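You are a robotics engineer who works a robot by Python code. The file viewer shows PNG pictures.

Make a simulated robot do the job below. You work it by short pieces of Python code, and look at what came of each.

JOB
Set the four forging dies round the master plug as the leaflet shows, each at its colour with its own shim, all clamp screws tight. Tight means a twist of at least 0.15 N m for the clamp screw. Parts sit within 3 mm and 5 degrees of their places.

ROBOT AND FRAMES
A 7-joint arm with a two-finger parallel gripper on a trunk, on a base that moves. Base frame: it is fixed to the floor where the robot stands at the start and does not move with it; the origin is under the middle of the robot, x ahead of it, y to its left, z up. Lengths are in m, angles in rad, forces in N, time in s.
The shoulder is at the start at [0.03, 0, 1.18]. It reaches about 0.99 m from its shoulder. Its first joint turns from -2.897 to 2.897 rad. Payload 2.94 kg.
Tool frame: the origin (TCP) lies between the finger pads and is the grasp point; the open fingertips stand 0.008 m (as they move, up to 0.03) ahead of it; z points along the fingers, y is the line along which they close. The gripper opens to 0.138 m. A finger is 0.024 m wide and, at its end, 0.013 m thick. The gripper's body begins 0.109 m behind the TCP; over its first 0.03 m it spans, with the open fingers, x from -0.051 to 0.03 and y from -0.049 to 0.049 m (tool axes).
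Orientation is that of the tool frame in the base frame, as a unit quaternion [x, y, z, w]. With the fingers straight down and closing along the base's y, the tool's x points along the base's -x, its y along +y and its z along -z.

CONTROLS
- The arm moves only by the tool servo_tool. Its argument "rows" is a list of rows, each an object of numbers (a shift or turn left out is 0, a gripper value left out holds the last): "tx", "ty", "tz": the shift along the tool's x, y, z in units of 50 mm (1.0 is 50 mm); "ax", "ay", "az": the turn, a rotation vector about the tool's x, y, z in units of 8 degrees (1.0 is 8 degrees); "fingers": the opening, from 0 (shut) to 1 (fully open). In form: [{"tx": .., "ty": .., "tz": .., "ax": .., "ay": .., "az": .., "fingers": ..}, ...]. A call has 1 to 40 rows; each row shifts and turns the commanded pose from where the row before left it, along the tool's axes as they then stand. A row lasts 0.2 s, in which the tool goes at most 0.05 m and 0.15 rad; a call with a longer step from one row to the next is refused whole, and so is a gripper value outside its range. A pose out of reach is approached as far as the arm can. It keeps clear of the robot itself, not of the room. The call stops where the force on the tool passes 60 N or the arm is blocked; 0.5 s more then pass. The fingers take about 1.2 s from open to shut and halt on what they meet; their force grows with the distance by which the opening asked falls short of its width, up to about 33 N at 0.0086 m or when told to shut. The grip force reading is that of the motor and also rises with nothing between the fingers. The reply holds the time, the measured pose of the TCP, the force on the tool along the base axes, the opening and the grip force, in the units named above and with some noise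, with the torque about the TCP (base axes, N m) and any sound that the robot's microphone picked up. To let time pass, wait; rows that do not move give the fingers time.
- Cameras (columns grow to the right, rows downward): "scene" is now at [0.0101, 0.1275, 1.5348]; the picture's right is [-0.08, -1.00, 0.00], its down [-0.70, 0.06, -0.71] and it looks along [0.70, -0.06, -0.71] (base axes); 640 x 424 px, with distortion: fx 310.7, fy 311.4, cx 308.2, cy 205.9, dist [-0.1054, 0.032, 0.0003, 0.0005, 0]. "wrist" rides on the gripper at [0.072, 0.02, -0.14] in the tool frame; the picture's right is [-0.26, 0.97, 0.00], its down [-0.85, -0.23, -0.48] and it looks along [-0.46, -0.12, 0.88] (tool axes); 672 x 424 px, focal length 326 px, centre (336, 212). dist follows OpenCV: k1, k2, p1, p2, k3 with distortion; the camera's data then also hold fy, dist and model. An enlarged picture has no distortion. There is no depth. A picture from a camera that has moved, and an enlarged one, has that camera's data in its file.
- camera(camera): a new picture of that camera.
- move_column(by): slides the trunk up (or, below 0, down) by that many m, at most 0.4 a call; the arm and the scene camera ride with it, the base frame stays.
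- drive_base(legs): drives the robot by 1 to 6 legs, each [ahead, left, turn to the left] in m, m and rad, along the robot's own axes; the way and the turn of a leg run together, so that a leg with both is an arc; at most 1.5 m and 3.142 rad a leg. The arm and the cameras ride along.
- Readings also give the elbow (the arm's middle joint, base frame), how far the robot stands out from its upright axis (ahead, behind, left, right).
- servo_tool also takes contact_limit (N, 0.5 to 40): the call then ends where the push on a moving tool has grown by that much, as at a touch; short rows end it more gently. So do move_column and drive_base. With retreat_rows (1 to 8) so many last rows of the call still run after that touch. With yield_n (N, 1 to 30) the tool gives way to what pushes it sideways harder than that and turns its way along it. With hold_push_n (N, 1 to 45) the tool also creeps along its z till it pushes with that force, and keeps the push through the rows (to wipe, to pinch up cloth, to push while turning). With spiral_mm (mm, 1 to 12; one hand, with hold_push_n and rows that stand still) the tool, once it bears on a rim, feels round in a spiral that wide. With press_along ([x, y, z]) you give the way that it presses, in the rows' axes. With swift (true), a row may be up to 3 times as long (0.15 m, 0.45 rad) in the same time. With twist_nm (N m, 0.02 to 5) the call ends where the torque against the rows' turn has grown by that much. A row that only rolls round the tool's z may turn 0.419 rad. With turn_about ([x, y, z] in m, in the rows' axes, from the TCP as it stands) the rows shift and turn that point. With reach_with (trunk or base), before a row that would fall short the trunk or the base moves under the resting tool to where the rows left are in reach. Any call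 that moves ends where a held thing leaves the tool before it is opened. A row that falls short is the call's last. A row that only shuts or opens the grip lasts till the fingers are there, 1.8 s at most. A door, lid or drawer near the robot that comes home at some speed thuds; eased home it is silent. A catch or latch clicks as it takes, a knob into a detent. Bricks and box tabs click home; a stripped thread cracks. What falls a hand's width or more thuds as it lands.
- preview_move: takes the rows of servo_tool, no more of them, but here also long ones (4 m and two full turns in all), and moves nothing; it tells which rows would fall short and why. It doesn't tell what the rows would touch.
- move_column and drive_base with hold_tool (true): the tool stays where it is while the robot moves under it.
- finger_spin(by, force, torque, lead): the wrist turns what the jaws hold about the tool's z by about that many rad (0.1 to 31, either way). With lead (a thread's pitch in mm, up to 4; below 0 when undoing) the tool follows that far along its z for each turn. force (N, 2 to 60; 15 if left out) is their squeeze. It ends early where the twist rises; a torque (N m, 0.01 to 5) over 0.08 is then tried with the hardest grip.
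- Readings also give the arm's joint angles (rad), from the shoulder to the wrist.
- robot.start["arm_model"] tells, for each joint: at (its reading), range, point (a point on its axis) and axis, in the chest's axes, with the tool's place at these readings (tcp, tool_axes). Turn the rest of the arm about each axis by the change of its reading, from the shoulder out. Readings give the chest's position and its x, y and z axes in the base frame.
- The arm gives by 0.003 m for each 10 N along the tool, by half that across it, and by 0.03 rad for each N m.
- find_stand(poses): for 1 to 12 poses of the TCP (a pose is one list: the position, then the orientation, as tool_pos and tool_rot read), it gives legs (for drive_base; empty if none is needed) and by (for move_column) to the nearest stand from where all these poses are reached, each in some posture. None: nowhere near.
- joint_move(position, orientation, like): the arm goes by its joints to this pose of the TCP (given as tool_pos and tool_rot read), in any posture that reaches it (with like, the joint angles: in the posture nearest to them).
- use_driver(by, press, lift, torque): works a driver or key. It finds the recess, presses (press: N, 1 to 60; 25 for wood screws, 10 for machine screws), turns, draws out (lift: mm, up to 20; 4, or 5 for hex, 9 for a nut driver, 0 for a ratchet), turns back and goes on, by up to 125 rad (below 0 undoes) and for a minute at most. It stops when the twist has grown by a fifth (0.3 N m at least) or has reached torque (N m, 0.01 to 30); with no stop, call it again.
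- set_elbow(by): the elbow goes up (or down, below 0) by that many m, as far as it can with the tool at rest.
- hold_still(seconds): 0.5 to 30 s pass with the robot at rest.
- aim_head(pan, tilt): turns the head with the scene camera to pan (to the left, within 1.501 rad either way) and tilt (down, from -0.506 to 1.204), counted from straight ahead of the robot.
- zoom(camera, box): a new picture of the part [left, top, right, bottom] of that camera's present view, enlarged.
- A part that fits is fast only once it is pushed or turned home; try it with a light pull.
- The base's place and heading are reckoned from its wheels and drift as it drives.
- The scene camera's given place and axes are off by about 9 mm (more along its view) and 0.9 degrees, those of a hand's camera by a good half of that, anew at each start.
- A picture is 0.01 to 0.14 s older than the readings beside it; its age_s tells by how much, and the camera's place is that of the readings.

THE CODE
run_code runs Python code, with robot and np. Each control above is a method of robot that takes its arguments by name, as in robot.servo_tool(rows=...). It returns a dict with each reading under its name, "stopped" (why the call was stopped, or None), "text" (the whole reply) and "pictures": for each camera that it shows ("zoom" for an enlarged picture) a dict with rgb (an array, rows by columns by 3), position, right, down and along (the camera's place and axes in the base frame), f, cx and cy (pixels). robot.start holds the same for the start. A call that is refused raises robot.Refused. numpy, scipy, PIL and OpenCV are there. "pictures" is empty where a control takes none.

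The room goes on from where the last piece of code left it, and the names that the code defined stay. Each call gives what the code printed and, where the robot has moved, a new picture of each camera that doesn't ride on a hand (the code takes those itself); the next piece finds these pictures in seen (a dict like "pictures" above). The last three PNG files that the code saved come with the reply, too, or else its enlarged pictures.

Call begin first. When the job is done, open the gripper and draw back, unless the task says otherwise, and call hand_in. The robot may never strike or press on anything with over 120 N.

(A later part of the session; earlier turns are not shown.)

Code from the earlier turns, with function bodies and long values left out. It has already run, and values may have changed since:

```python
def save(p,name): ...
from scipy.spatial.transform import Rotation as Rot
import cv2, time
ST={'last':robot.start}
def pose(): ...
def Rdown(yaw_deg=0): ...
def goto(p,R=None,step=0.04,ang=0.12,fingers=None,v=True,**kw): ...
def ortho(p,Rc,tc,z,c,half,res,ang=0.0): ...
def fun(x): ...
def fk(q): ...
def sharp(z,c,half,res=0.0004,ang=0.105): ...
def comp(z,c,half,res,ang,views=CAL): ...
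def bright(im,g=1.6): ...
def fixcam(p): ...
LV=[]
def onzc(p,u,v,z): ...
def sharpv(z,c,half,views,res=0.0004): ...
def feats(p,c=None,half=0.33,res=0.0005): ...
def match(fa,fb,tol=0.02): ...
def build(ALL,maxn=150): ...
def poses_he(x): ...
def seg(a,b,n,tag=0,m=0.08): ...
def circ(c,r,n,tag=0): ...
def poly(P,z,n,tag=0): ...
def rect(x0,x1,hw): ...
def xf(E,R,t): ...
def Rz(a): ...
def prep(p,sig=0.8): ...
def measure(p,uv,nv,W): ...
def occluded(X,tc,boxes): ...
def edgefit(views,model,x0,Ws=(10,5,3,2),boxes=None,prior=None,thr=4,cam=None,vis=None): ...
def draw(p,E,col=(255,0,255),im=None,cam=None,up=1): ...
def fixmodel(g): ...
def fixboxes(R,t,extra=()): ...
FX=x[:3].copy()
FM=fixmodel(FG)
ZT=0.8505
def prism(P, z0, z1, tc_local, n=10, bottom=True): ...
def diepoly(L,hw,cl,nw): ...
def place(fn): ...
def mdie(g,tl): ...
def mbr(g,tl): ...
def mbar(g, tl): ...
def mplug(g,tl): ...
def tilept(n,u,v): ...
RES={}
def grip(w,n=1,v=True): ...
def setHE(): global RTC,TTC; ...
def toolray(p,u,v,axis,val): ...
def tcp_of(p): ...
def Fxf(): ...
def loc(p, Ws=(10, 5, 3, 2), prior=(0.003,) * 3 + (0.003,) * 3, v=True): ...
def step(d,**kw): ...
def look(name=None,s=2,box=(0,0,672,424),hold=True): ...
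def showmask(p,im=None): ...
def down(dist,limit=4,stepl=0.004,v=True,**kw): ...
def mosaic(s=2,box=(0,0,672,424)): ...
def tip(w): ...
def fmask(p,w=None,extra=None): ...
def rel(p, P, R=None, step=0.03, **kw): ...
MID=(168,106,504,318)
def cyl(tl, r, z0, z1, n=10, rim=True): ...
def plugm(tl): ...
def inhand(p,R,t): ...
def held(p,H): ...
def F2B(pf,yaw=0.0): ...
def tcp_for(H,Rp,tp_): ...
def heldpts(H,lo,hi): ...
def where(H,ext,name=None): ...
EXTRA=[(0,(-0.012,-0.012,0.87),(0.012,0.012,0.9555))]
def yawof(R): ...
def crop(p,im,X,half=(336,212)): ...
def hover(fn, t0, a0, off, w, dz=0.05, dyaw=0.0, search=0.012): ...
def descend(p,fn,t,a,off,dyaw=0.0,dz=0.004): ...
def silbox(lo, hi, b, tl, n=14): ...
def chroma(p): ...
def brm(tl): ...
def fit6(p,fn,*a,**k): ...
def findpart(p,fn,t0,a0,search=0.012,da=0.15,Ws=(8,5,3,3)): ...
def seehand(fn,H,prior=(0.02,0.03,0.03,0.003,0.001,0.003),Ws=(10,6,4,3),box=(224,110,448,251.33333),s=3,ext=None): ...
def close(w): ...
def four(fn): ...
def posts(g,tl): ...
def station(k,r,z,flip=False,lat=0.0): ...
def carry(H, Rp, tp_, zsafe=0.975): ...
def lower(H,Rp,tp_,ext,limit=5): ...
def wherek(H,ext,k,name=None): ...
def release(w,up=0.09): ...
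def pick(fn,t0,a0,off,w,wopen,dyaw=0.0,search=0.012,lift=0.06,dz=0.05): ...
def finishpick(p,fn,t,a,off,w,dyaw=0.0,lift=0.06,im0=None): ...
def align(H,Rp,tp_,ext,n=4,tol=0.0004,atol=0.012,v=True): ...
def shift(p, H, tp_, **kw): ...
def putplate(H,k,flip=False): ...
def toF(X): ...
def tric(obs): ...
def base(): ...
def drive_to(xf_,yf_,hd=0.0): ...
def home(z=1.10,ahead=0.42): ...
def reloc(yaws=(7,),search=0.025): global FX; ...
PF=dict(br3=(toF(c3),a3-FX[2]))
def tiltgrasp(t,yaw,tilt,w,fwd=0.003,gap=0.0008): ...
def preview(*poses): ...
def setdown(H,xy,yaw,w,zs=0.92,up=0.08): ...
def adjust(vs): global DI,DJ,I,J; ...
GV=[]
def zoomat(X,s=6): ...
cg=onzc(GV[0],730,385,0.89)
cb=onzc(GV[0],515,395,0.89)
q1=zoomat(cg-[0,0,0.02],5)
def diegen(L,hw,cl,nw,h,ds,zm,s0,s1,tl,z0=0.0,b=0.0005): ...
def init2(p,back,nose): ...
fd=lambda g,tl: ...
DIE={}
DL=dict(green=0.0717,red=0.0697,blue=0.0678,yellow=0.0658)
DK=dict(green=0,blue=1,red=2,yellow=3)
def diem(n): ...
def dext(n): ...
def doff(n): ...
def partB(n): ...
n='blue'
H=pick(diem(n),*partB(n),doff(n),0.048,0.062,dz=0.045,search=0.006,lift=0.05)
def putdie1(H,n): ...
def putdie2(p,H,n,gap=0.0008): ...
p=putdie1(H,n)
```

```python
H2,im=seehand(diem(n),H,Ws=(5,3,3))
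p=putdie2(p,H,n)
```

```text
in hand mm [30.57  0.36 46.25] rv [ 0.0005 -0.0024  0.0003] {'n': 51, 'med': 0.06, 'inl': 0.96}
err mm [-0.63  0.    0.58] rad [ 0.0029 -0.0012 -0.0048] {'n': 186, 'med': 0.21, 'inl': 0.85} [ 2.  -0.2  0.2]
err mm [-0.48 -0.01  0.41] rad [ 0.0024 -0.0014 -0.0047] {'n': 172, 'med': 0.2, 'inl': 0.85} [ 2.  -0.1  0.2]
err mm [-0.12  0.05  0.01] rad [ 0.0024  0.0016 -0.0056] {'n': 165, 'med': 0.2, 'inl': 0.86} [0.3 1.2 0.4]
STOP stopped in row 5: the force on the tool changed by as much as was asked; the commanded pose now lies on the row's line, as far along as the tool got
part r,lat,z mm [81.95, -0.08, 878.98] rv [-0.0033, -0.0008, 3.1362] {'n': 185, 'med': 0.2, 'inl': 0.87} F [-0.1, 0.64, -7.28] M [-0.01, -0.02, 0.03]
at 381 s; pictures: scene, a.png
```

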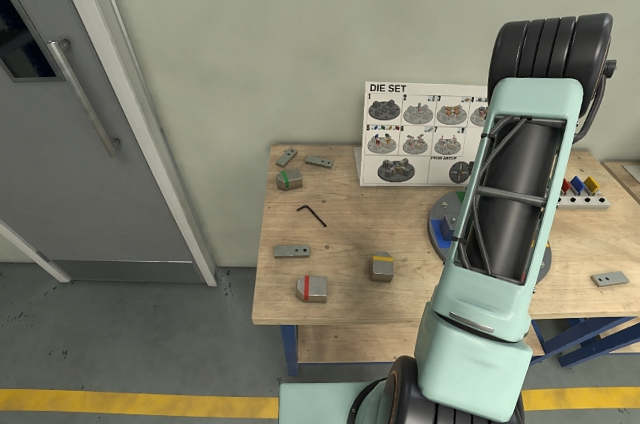

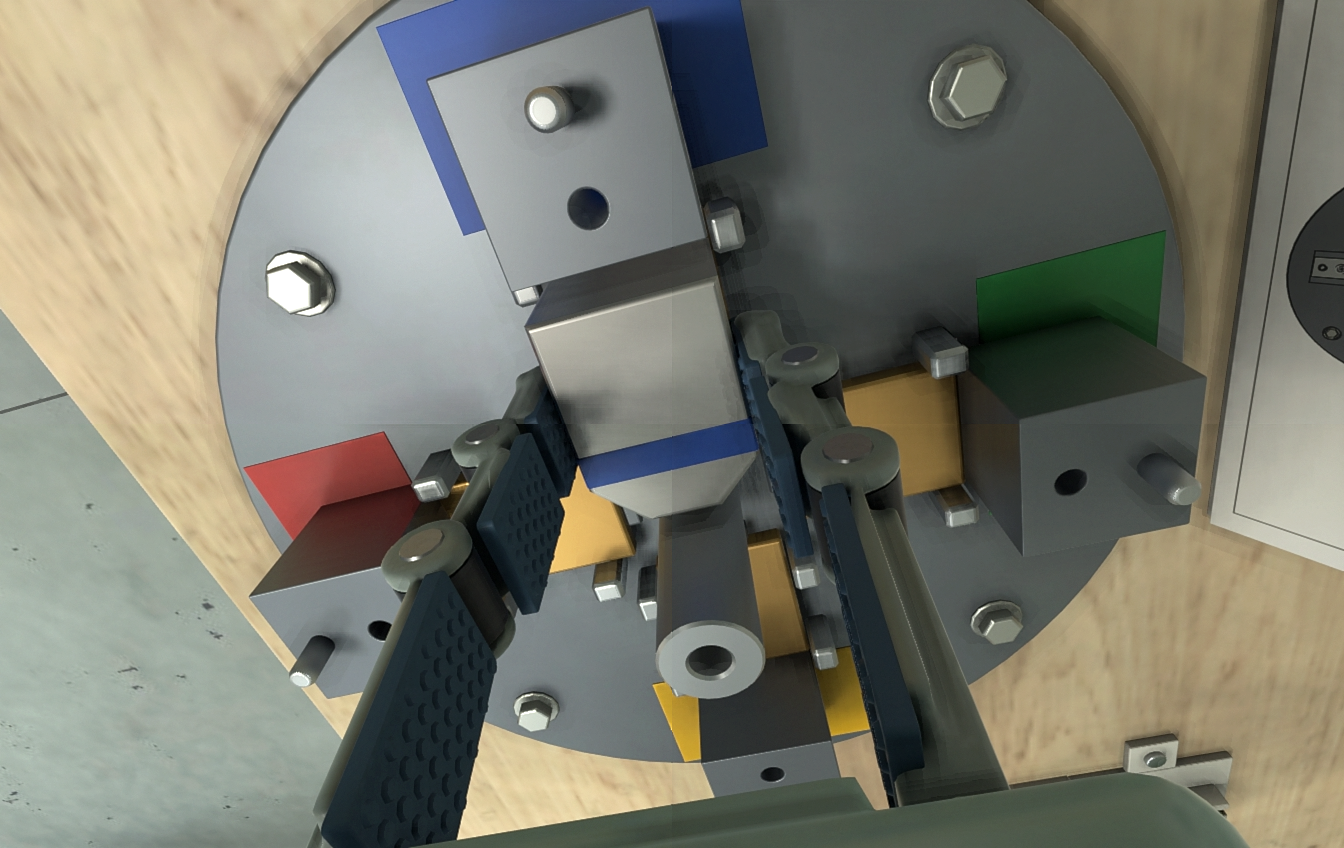

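```python
release(0.058,0.12)
def viewgap(k,s=5):
    # camera straight over the gap, looking along it
    Rs,t=station(k,0.086,0.9185); yaw=np.degrees(yawof(Rs)); cur=np.degrees(yawof(pose()[1]*Rot.from_quat([0,1,0,0]).inv()))
    opts=[(yaw+90+180)%360-180,(yaw-90+180)%360-180]; y=min(opts,key=lambda o:abs(o+15)); R=Rdown(y)
    camp=t+Rz(np.radians(y)).apply([-0.075,0,0.235]); goto(camp-R.apply(TTC),R,fingers=1,v=False)
    p=look(); loc(p,v=False); q=zoomat(t,s); q['Rc'],q['tc']=p['Rc'],p['tc']; return p,q
def gapimg(q,k,z=0.9180):
    Rs,t=station(k,0.086,z); im=ortho(q,q['Rc'],q['tc'],z,t,0.03,0.0001,yawof(Rs))[0]; im=bright(im,1.5)
    for r in range(76,97):
        v=int(round((0.116-r/1000)/0.0001-0.5)); im[v,290:(310 if r%5 else 330)]=(255,0,255)
    return im
p,q=viewgap(1)
Rs,t=station(1,0.082,0.8785,True); R,t,info,E=fit6([p,q],diem('blue'),Rs,t,prior=(1e-3,1e-3,0.05,0.003,0.003,0.0003),boxes=lambda x:fixboxes(*Fxf(),EXTRA)); print((Fxf()[0]*Rz(np.pi/2)).inv().apply(t-Fxf()[1])*1000,(Rs.inv()*R).as_rotvec(),info)
save(gapimg(q,1),'a.png'); save(draw(p,E),'b.png')
```

```text
[ 82.02801934   0.13894407 879.26693419] [-0.00000061  0.00008523 -0.01015917] {'n': 99, 'med': 0.12, 'inl': 0.84}
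at 388 s; pictures: scene, a.png, b.png
```

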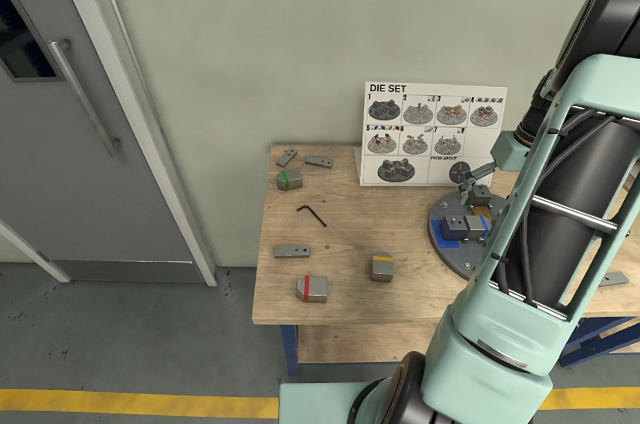

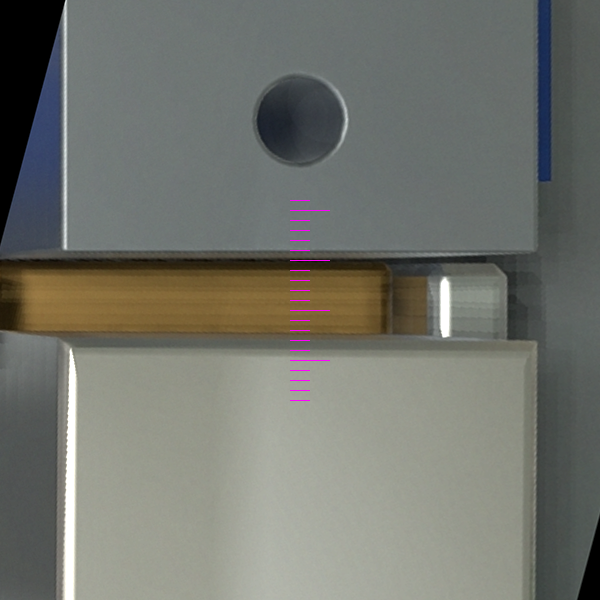

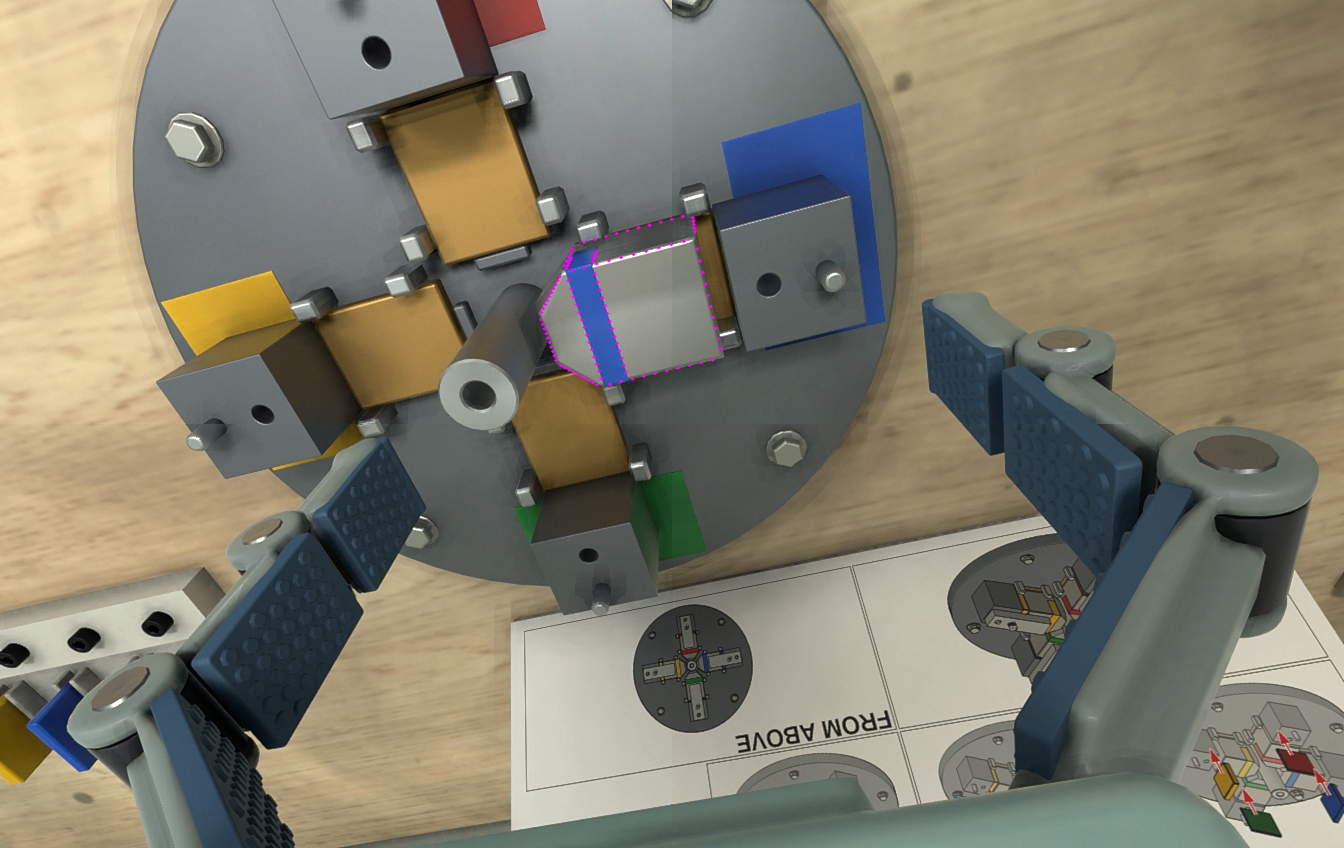

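```python
EXTRA.append((1,(0.03,-0.0238,0.87),(0.082,0.0238,0.9183)))
goto(F2B([0.03,0.35,1.03])[1],Rdown(-30),v=False)
n='green'; H=pick(diem(n),*partB(n),doff(n),0.048,0.062,dyaw=-180,dz=0.045,search=0.006,lift=0.05); print(ST['last']['mean force'],ST['last']['moment'],ST['last']['joint angles'])
```

```text
part [0.9073 0.5317 0.8505] 115.33 {'n': 82, 'med': 0.42, 'inl': 0.72, 'dz': np.float64(0.02)} moved [-0.4 -0.6  0. ]
part [0.9059 0.5328 0.8505] 115.52 {'n': 69, 'med': 0.54, 'inl': 0.75, 'dz': np.float64(-0.1)} tcp err [ 0.7 -2.   2.8]
t 398.3 pos [0.8923, 0.5632, 0.8976] rot [0.535, 0.845, -0.002, -0.002] F [-0.5, -0.2, -0.6] M [0.05, -0.04, 0.02] open 0.0479 grip 32.9 stopped None
in hand mm [-33.76  -0.27  45.23] rv [-0.018   0.0349  3.1324] {'n': 52, 'med': 0.14, 'inl': 0.85}
t 401.3 pos [0.8923, 0.5621, 0.948] rot [0.535, 0.845, -0.002, -0.002] F [-1.1, 0.2, -8.7] M [0.01, 0.02, 0.02] open 0.0479 grip 32.5 stopped None
in hand mm [-33.95   0.21  46.  ] rv [ 0.0143  0.0021 -3.1415] {'n': 63, 'med': 0.17, 'inl': 0.86}
[0.07, 0.02, -9.21] [0.01, -0.03, 0.0] [-0.358, 1.115, -0.255, 0.827, 0.244, 1.229, 1.414]
at 402 s; pictures: scene, a.png
```

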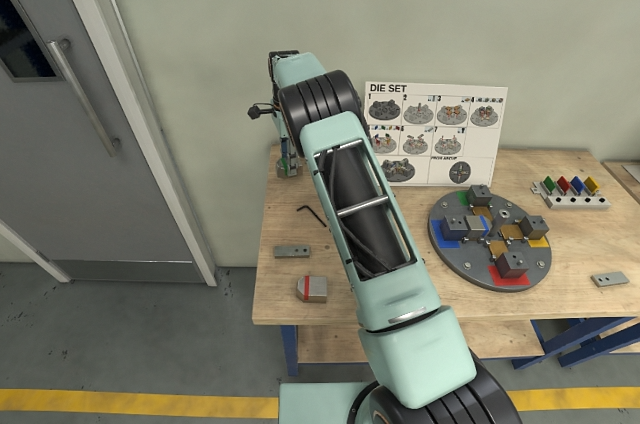

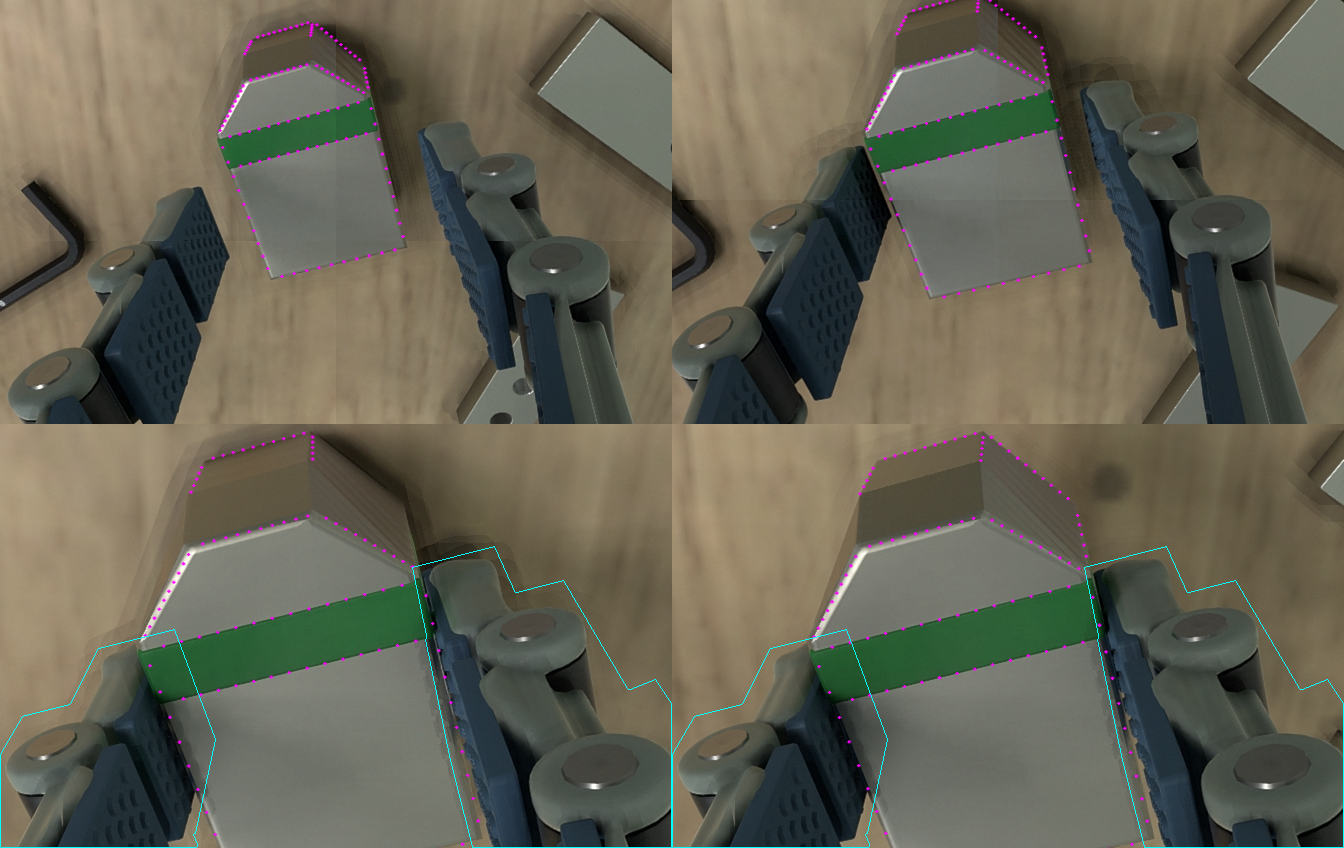

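```python
Rn=Rot.from_quat([0,1,0,0]).inv()
H,im=seehand(diem(n),(Rn*Rz(np.pi),H[1]),prior=(0.003,0.004,0.003,0.003,0.0005,0.001),Ws=(6,4,3),box=(210,105,462,264),s=672/252)
save(im,'b.png')
goto(F2B([0.08,0.45,1.02])[1],v=False)
p=putdie1(H,n); save(showmask(p,draw(p,xf(FM,*Fxf()))),'a.png')
```

```text
in hand mm [-33.95   0.16  46.45] rv [ 0.0089  0.0037 -3.1415] {'n': 62, 'med': 0.22, 'inl': 0.82}
err mm [ 2.15  0.92 14.45] rad [-0.0054 -0.0008 -0.0011] {'n': 132, 'med': 0.11, 'inl': 0.97} [0.7 0.9 0.2]
err mm [-0.77  0.2  -0.11] rad [-0.0052 -0.0008 -0.0015] {'n': 124, 'med': 0.08, 'inl': 0.97} [-0.8  2.  -0.4]
err mm [-1.03  0.22  0.36] rad [-0.0048 -0.0023 -0.0012] {'n': 146, 'med': 0.09, 'inl': 0.93} [-1.5  0.8  0.2]
err mm [ 0.05 -0.25 -1.05] rad [-0.0046 -0.0021 -0.0012] {'n': 140, 'med': 0.07, 'inl': 0.96} [-0.3 -0.7 -0.7]
at 414 s; pictures: scene, b.png, a.png
```

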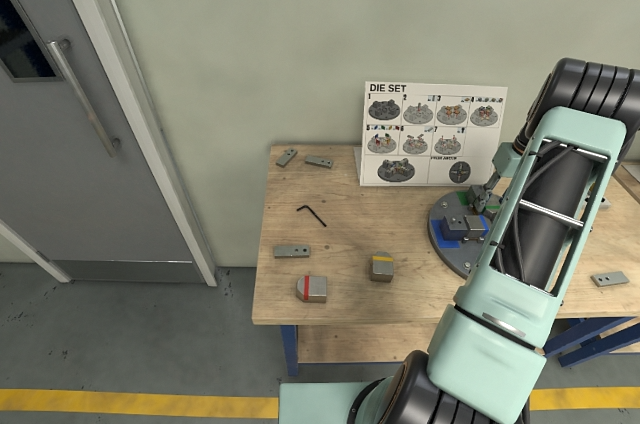

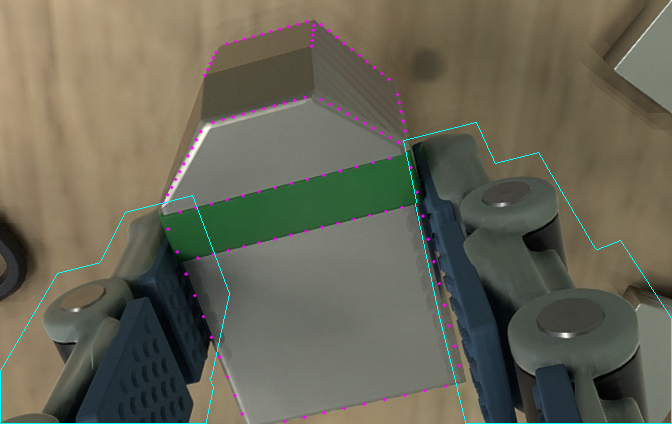

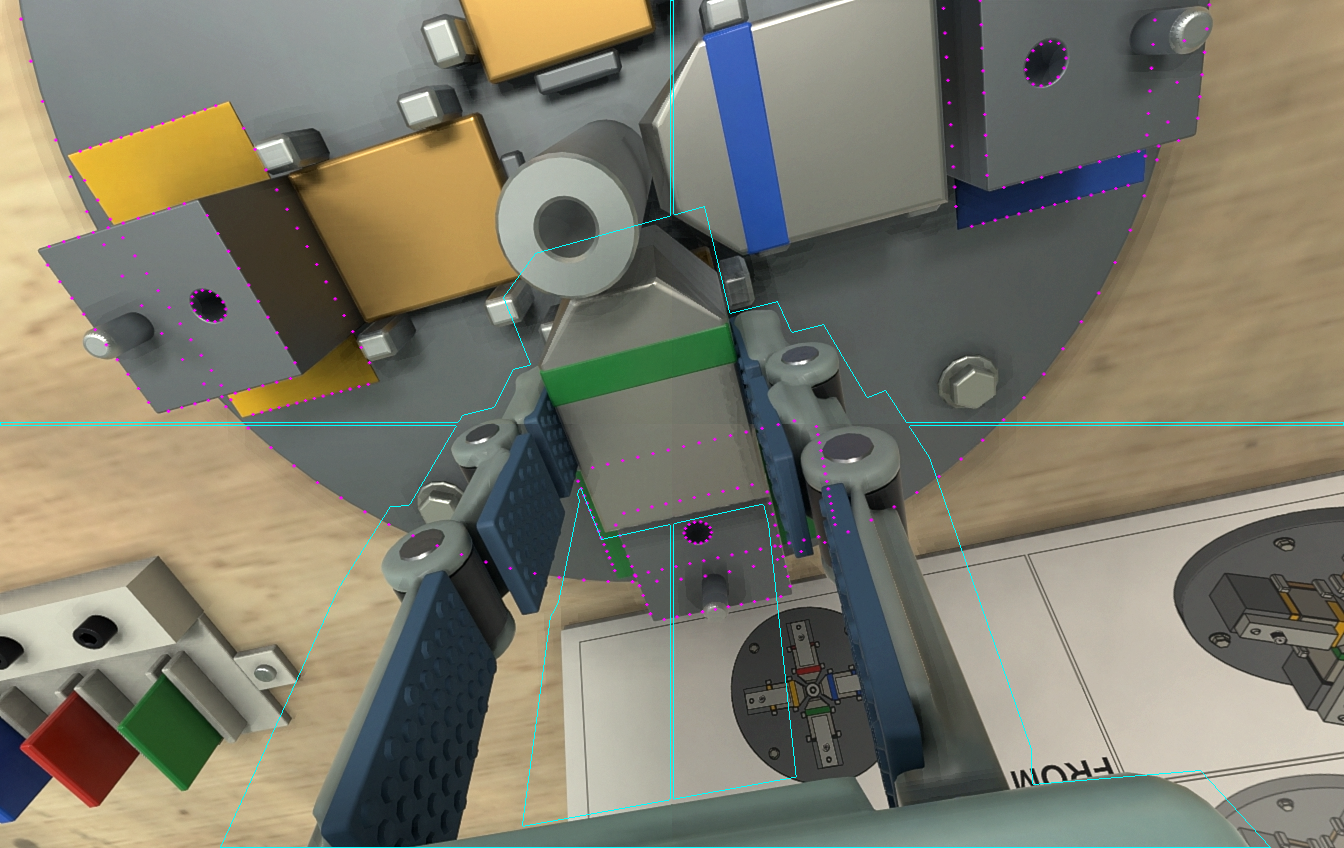

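```python
p=putdie2(p,H,n,gap=0.0005)
Rh,th=held(p,H); assert th[2]<0.8802
release(0.058,0.12)
def checkdie(n):
    k=DK[n]; p,q=viewgap(k)
    Rs,t=station(k,0.0138+DL[n],0.879,True); R,t,info,E=fit6([p,q],diem(n),Rs,t,prior=(1e-3,1e-3,0.05,0.003,0.003,0.0003),boxes=lambda x:fixboxes(*Fxf(),EXTRA[:1])); print(n,(Fxf()[0]*Rz(k*np.pi/2)).inv().apply(t-Fxf()[1])*1000,(Rs.inv()*R).as_rotvec(),info)
    save(np.hstack([gapimg(q,k),cv2.resize(draw(p,E),(951,600),interpolation=cv2.INTER_AREA)]),'b.png')
checkdie(n); EXTRA.append((0,(0.03,-0.0238,0.87),(0.085,0.0238,0.9183)))
```

```text
err mm [-0.29  0.56  0.62] rad [-0.0042 -0.0019 -0.0009] {'n': 159, 'med': 0.1, 'inl': 0.94} [0.6 0.3 0.7]
err mm [-0.03 -0.19 -0.32] rad [-0.005  -0.0034 -0.001 ] {'n': 165, 'med': 0.08, 'inl': 0.94} [-0.   1.  -0.2]
STOP stopped in row 4: the force on the tool changed by as much as was asked; the commanded pose now lies on the row's line, as far along as the tool got
part r,lat,z mm [85.15, 0.28, 878.33] rv [-0.0045, 0.0048, 3.1411] {'n': 158, 'med': 0.11, 'inl': 0.96} F [-0.66, 0.38, -6.94] M [0.04, -0.08, 0.04]
green [ 85.06938534   1.14503298 879.44779746] [ 0.00042067  0.00013817 -0.00216222] {'n': 108, 'med': 0.22, 'inl': 0.7}
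at 426 s; pictures: scene, a.png, b.png
```

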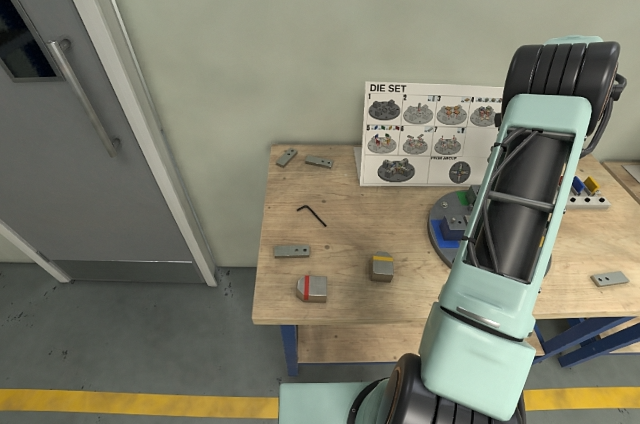

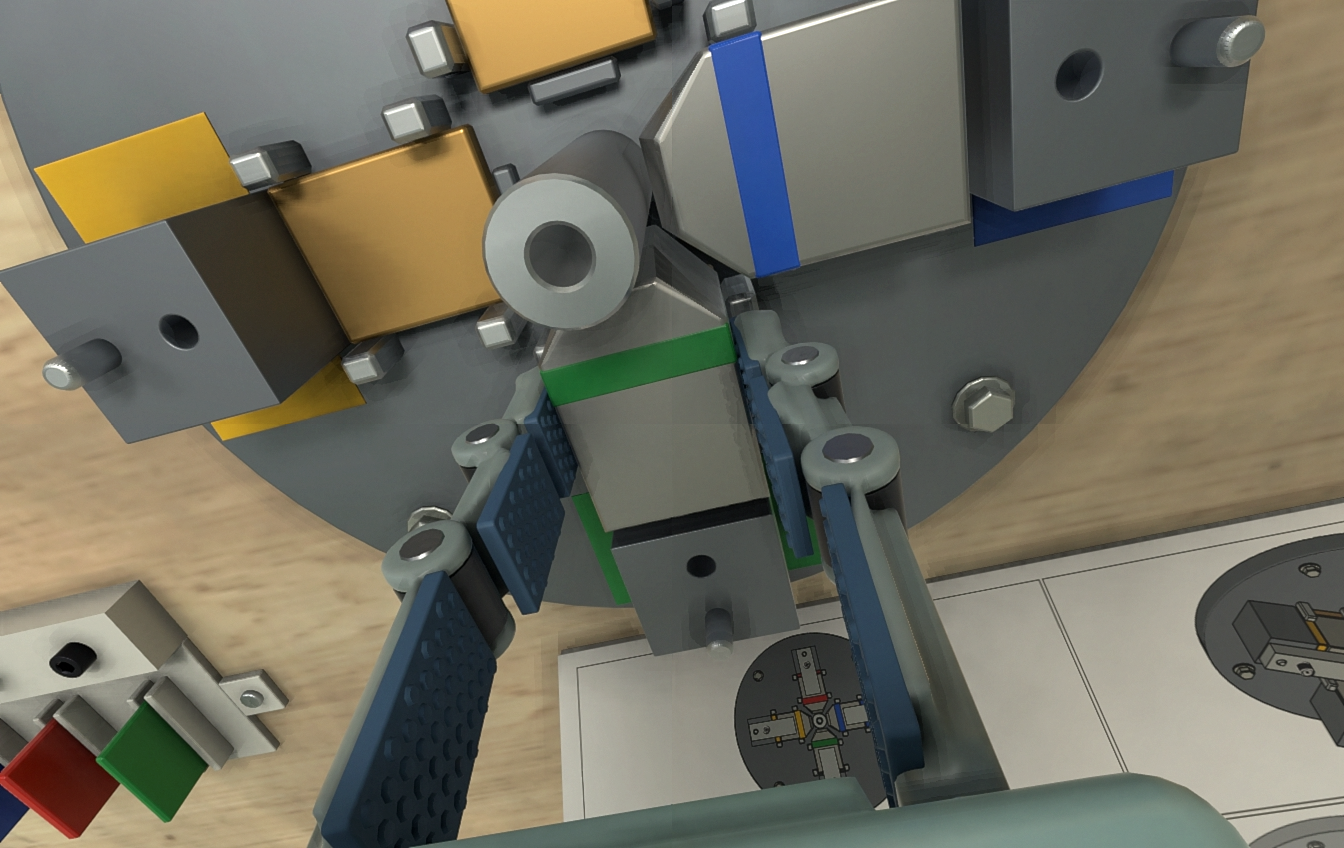

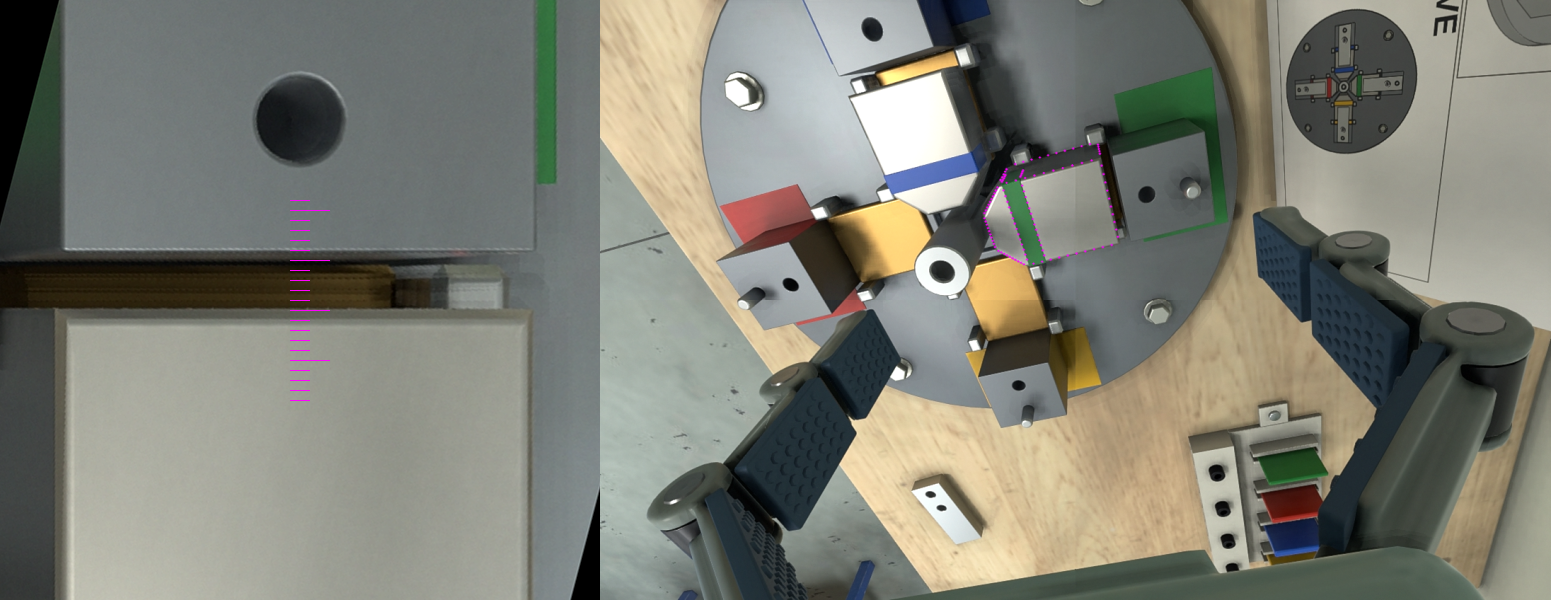

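```python
def barm(tl):
    E=np.vstack([prism(rect(-0.0108,0.0766,0.015),0.0003,0.0116,tl,n=14),circ((0,0,0.0118),0.0046,16,4),circ((0.021,0,0.0118),0.0046,16,4)]); return E
BARX=((-0.012,-0.016,0),(0.078,0.016,0.013))
p=GV[0]; ims=[]
for n,h0,h1 in (('bar3',(551,551),(587,552)),('bar2',(775,585),(787,560))):
    a_=onzc(p,*h0,0.862); b_=onzc(p,*h1,0.862); d=b_-a_; a_[2]=ZT
    t,a,info,E=findpart(p,barm,a_,np.arctan2(d[1],d[0]),0.004,0.075); PF[n]=(toF(t),a-FX[2]); print(n,PF[n],np.degrees(a),info); ims.append(crop(p,draw(p,E),t))
save(np.hstack(ims),'a.png')
t,a=partB('bar2'); c_=t+Rz(a).apply([0.034,0,0]); print(toF(c_))
for tl in (15,20,25,30):
    P,R=tiltgrasp(c_,np.degrees(a)-180,tl,0.03); Ph=P-R.apply([0,0,0.05]); preview((F2B([0.1,0.5,1.03])[1],R),(Ph,R),(P,R))
t,a=partB('bar3'); c_=t+Rz(a).apply([0.033,0,0]); print(toF(c_))
for tl in (10,15,20,25):
    P,R=tiltgrasp(c_,np.degrees(a)-90,tl,0.088); Ph=P-R.apply([0,0,0.05]); preview((F2B([0.1,0.5,1.03])[1],R),(Ph,R),(P,R))
print(toF(onzc(GV[0],333,443,ZT)),toF(onzc(GV[0],476,676,ZT)))
```

```text
bar3 (array([0.28951812, 0.42291402, 0.8505    ]), np.float64(1.2611846504694153)) 79.29580922442689 {'n': 75, 'med': 0.15, 'inl': 1.0, 'dz': np.float64(0.03)}
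bar2 (array([0.34949117, 0.54375001, 0.8505    ]), np.float64(2.6087017791676677)) 156.50285352042374 {'n': 90, 'med': 0.12, 'inl': 1.0, 'dz': np.float64(0.02)}
[0.32020554 0.56102287 0.8505    ]
14 would fall short: row 13, 14 (row 13: the arm is stretched; short by 0.026 m and 0.0 rad; no clear posture reaches the last pose from here; it does with the base 0.1 m ahead and 0.0 to the left; it does with the tool turned by [0.471, -0.209, 0.14] rad about the base axes; with reach_with the robot looks for a place from which the rows are in reach)
14 would fall short: row 13, 14 (row 13: the arm is stretched; short by 0.005 m and 0.0 rad; no clear posture reaches the last pose from here; it does with the base 0.1 m ahead and 0.0 to the left; it does with the tool turned by [0.454, -0.192, 0.175] rad about the base axes; with reach_with the robot looks for a place from which the rows are in reach)
14 every row is in reach
14 every row is in reach
[0.29957285 0.45434493 0.8505    ]
14 every row is in reach
14 every row is in reach
14 every row is in reach
14 every row is in reach
[0.19562938 0.32815667 0.8505    ] [0.38801251 0.33001177 0.8505    ]
at 426 s; pictures: scene, a.png
```

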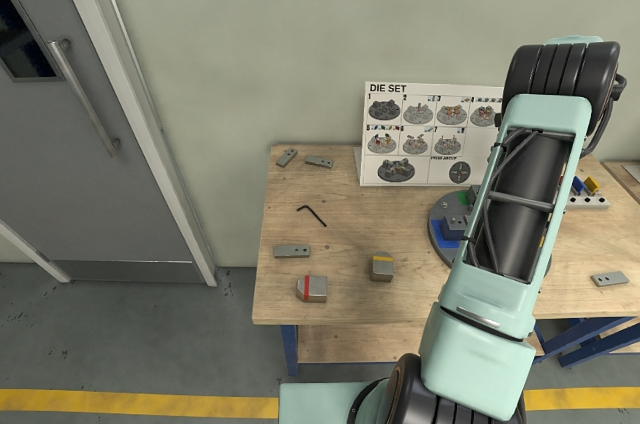

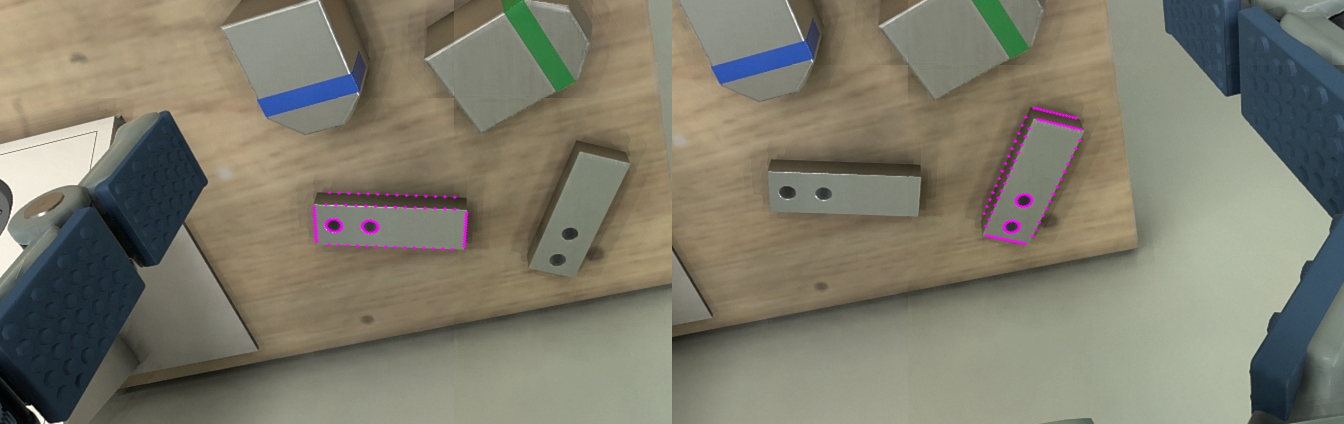

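```python
def tilthover(fn,t,a,cx,dyaw,TL,w,wo,via):
    P,R=tiltgrasp(t+Rz(a).apply([cx,0,0]),np.degrees(a)+dyaw,TL,w); Ph=P-R.apply([0,0,0.045])
    goto(F2B(via)[1],R,fingers=wo/0.138,v=False); goto(Ph+[-0.03,0,0.035],R,v=False); goto(Ph,R); print(ST['last']['joint angles'])
    p=look(); t2,a2,info,E=findpart(p,fn,t,a,0.006,0.05); print(t2,np.degrees(a2),info,(t2-t)*1000); save(draw(p,E),'a.png'); return p,t2,a2
def tiltpick(p,fn,t,a,cx,dyaw,TL,w,wo):
    P,R=tiltgrasp(t+Rz(a).apply([cx,0,0]),np.degrees(a)+dyaw,TL,w)
    rel(p,P+[0,0,0.007],R,contact_limit=6)
    p=look(); t,a,info,E=findpart(p,fn,t,a,0.004,0.025); P,R=tiltgrasp(t+Rz(a).apply([cx,0,0]),np.degrees(a)+dyaw,TL,w); print(info,(tcp_of(p)[0]-P)*1000)
    rel(p,P+[0,0,0.004],R,contact_limit=5); grip(w+0.007,v=False); down(0.009,limit=3,stepl=0.001)
    ex_=max(0,tip(w)-tip(w+0.007)); step([0,0,0.0007+ex_])
    r=grip(0.0); assert abs(r['opening']-w)<0.003
    p=look(s=1); H=inhand(p,Rz(a),t); H,im2=seehand(fn,H,prior=(0.02,0.03,0.03,0.003,0.003,0.003),box=MID,s=2,Ws=(8,5,3))
    goto(pose()[0]+[-0.01,0,0.025],step=0.008)
    H,im3=seehand(fn,H,box=MID,s=2,Ws=(8,5,3)); save(np.hstack([im2,im3]),'a.png'); return H
goto(F2B([0.0,0.3,1.05])[1],Rdown(-20),v=False)
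p,t,a=tilthover(barm,*partB('bar2'),0.034,-180,27,0.03,0.044,[0.12,0.56,1.02])
```

```text
t 433.3 pos [0.9804, 0.6043, 0.9227] rot [0.198, 0.952, -0.049, 0.227] F [0.4, 0.5, -0.1] M [-0.02, 0.02, 0.01] open 0.0438 grip 0.0 stopped None
[-0.457, 1.276, -0.209, 0.651, -0.222, 0.958, 1.065]
[1.04091382 0.57684289 0.8505    ] 156.39438861104577 {'n': 71, 'med': 0.14, 'inl': 0.94, 'dz': np.float64(0.07)} [-0.42385     0.10562018  0.        ]
at 434 s; pictures: scene, a.png
```

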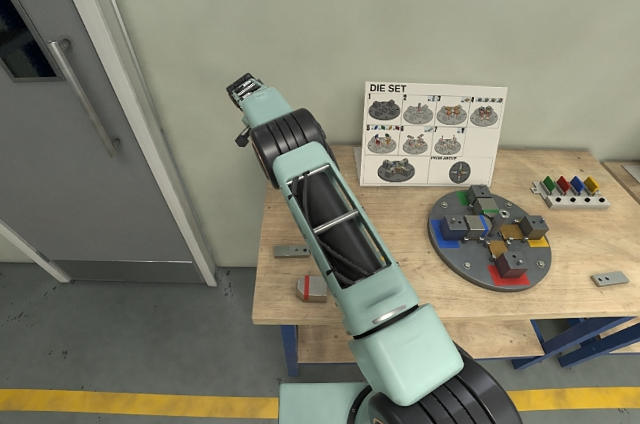

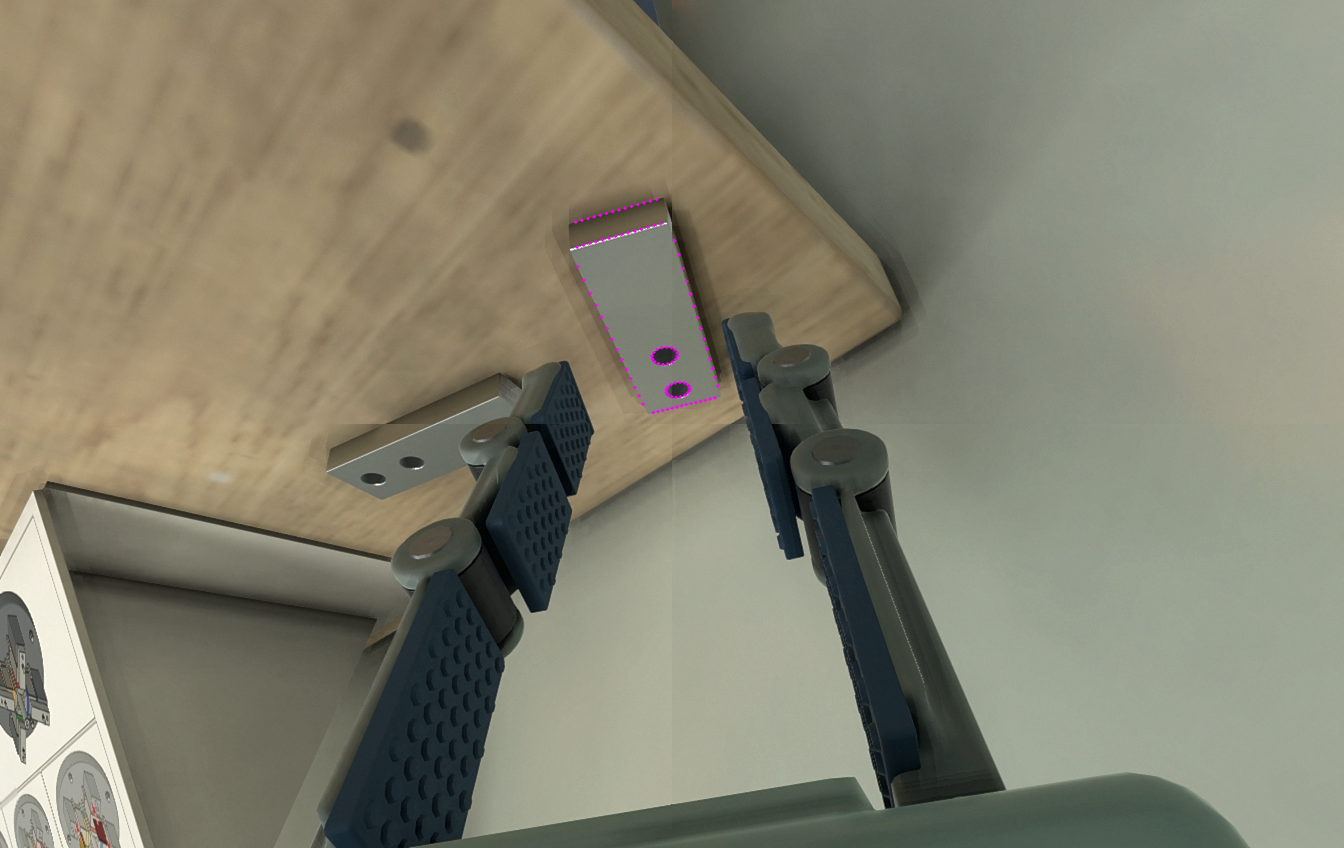

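```python
H=tiltpick(p,barm,t,a,0.034,-180,27,0.03,0.044)
```

```text
{'n': 74, 'med': 0.32, 'inl': 0.85, 'dz': np.float64(-0.13)} [ 1.61467032 -0.37271969  5.46755486]
t 440.1 pos [1.0006, 0.5914, 0.8822] rot [0.203, 0.95, -0.048, 0.231] F [-0.8, -0.4, 0.8] M [-0.01, 0.04, -0.03] open 0.0371 grip 0.1 stopped stopped in row 10: the force on the tool changed by as much as was asked; the commanded pose now lies on the row's line, as far along as the tool got
t 441.2 pos [1.0007, 0.5917, 0.8823] rot [0.202, 0.95, -0.048, 0.231] F [0.4, 1.0, 0.3] M [0.02, -0.01, 0.01] open 0.0298 grip 32.7 stopped None
in hand mm [-23.87  -0.14  47.64] rv [0.7452 0.0325 3.0416] {'n': 62, 'med': 0.11, 'inl': 0.97}
t 443.4 pos [0.9883, 0.5927, 0.9085] rot [0.203, 0.951, -0.048, 0.23] F [0.5, -0.4, -2.6] M [0.02, 0.04, 0.0] open 0.0298 grip 32.9 stopped None
in hand mm [-23.94  -0.05  47.8 ] rv [0.7462 0.0237 3.0492] {'n': 63, 'med': 0.14, 'inl': 0.95}
at 444 s; pictures: scene, a.png
```

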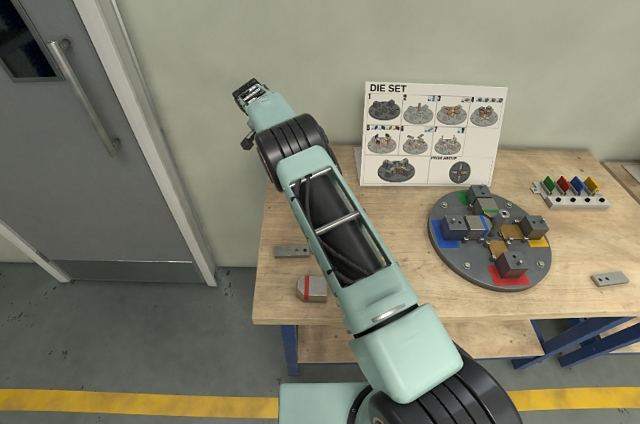

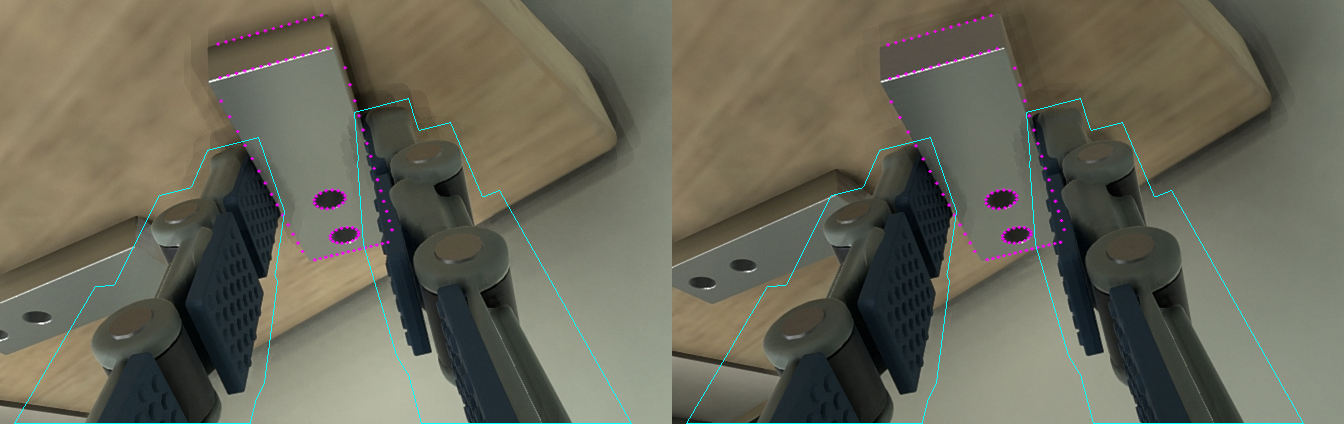

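```python
print('key',[toF(onzc(GV[0],u,v,0.853)).round(4) for u,v in ((393,63),(572,205),(617,155))])
goto(pose()[0]+[-0.08,-0.02,0.05],v=False); goto(F2B([0.08,0.40,0.98])[1],v=False)
ya=np.radians(125); o=np.array([0.11,0.25,0])-Rz(ya).apply([0.034,0,0])
t,a=setdown(H,o[:2],ya,0.042,zs=0.93,up=0.1); PF['bar2']=(toF(t),a-FX[2]); print(ST['last']['joint angles'])
goto(F2B([-0.02,0.32,1.03])[1],Rdown(0),v=False)
n='yellow'; H=pick(diem(n),*partB(n),doff(n),0.048,0.062,dz=0.045,search=0.006,lift=0.05); print(ST['last']['mean force'],ST['last']['moment'],ST['last']['joint angles'])
```

```text
key [array([0.0379, 0.4444, 0.853 ]), array([0.1102, 0.4968, 0.853 ]), array([0.0954, 0.5228, 0.853 ])]
t 451.4 pos [0.8323, 0.2617, 0.8825] rot [0.394, 0.888, -0.088, 0.218] F [-0.7, 0.5, -1.2] M [0.0, 0.0, 0.03] open 0.0298 grip 32.8 stopped stopped in row 8: the force on the tool changed by as much as was asked; the commanded pose now lies on the row's line, as far along as the tool got
left at [0.1303 0.2223 0.8517]
[-0.325, 0.627, -0.48, 1.834, -0.215, 0.438, 1.112]
part [0.5942 0.2953 0.8505] 0.55 {'n': 69, 'med': 0.5, 'inl': 0.74, 'dz': np.float64(0.01)} moved [0.4 0.6 0. ]
part [0.5942 0.2943 0.8505] 0.37 {'n': 70, 'med': 0.22, 'inl': 0.79, 'dz': np.float64(-0.01)} tcp err [-0.4  1.1  4.2]
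t 463.5 pos [0.6249, 0.2953, 0.8955] rot [-0.002, 1.0, 0.002, 0.002] F [0.0, -1.8, 1.6] M [0.05, 0.2, 0.07] open 0.0478 grip 32.3 stopped None
in hand mm [31.52  0.23 44.48] rv [-0.0044  0.0003  0.0022] {'n': 55, 'med': 0.1, 'inl': 0.93}
t 465.8 pos [0.623, 0.2947, 0.9445] rot [-0.002, 1.0, 0.002, 0.001] F [-0.3, 0.2, -8.5] M [-0.01, 0.01, -0.01] open 0.0478 grip 32.3 stopped None
in hand mm [31.44  0.33 44.66] rv [0.013  0.0006 0.0113] {'n': 53, 'med': 0.16, 'inl': 0.91}
[0.15, -0.46, -8.63] [0.01, -0.01, 0.02] [0.183, 0.354, 0.017, 2.276, -0.005, 0.51, -0.037]
at 466 s; pictures: scene, a.png
```

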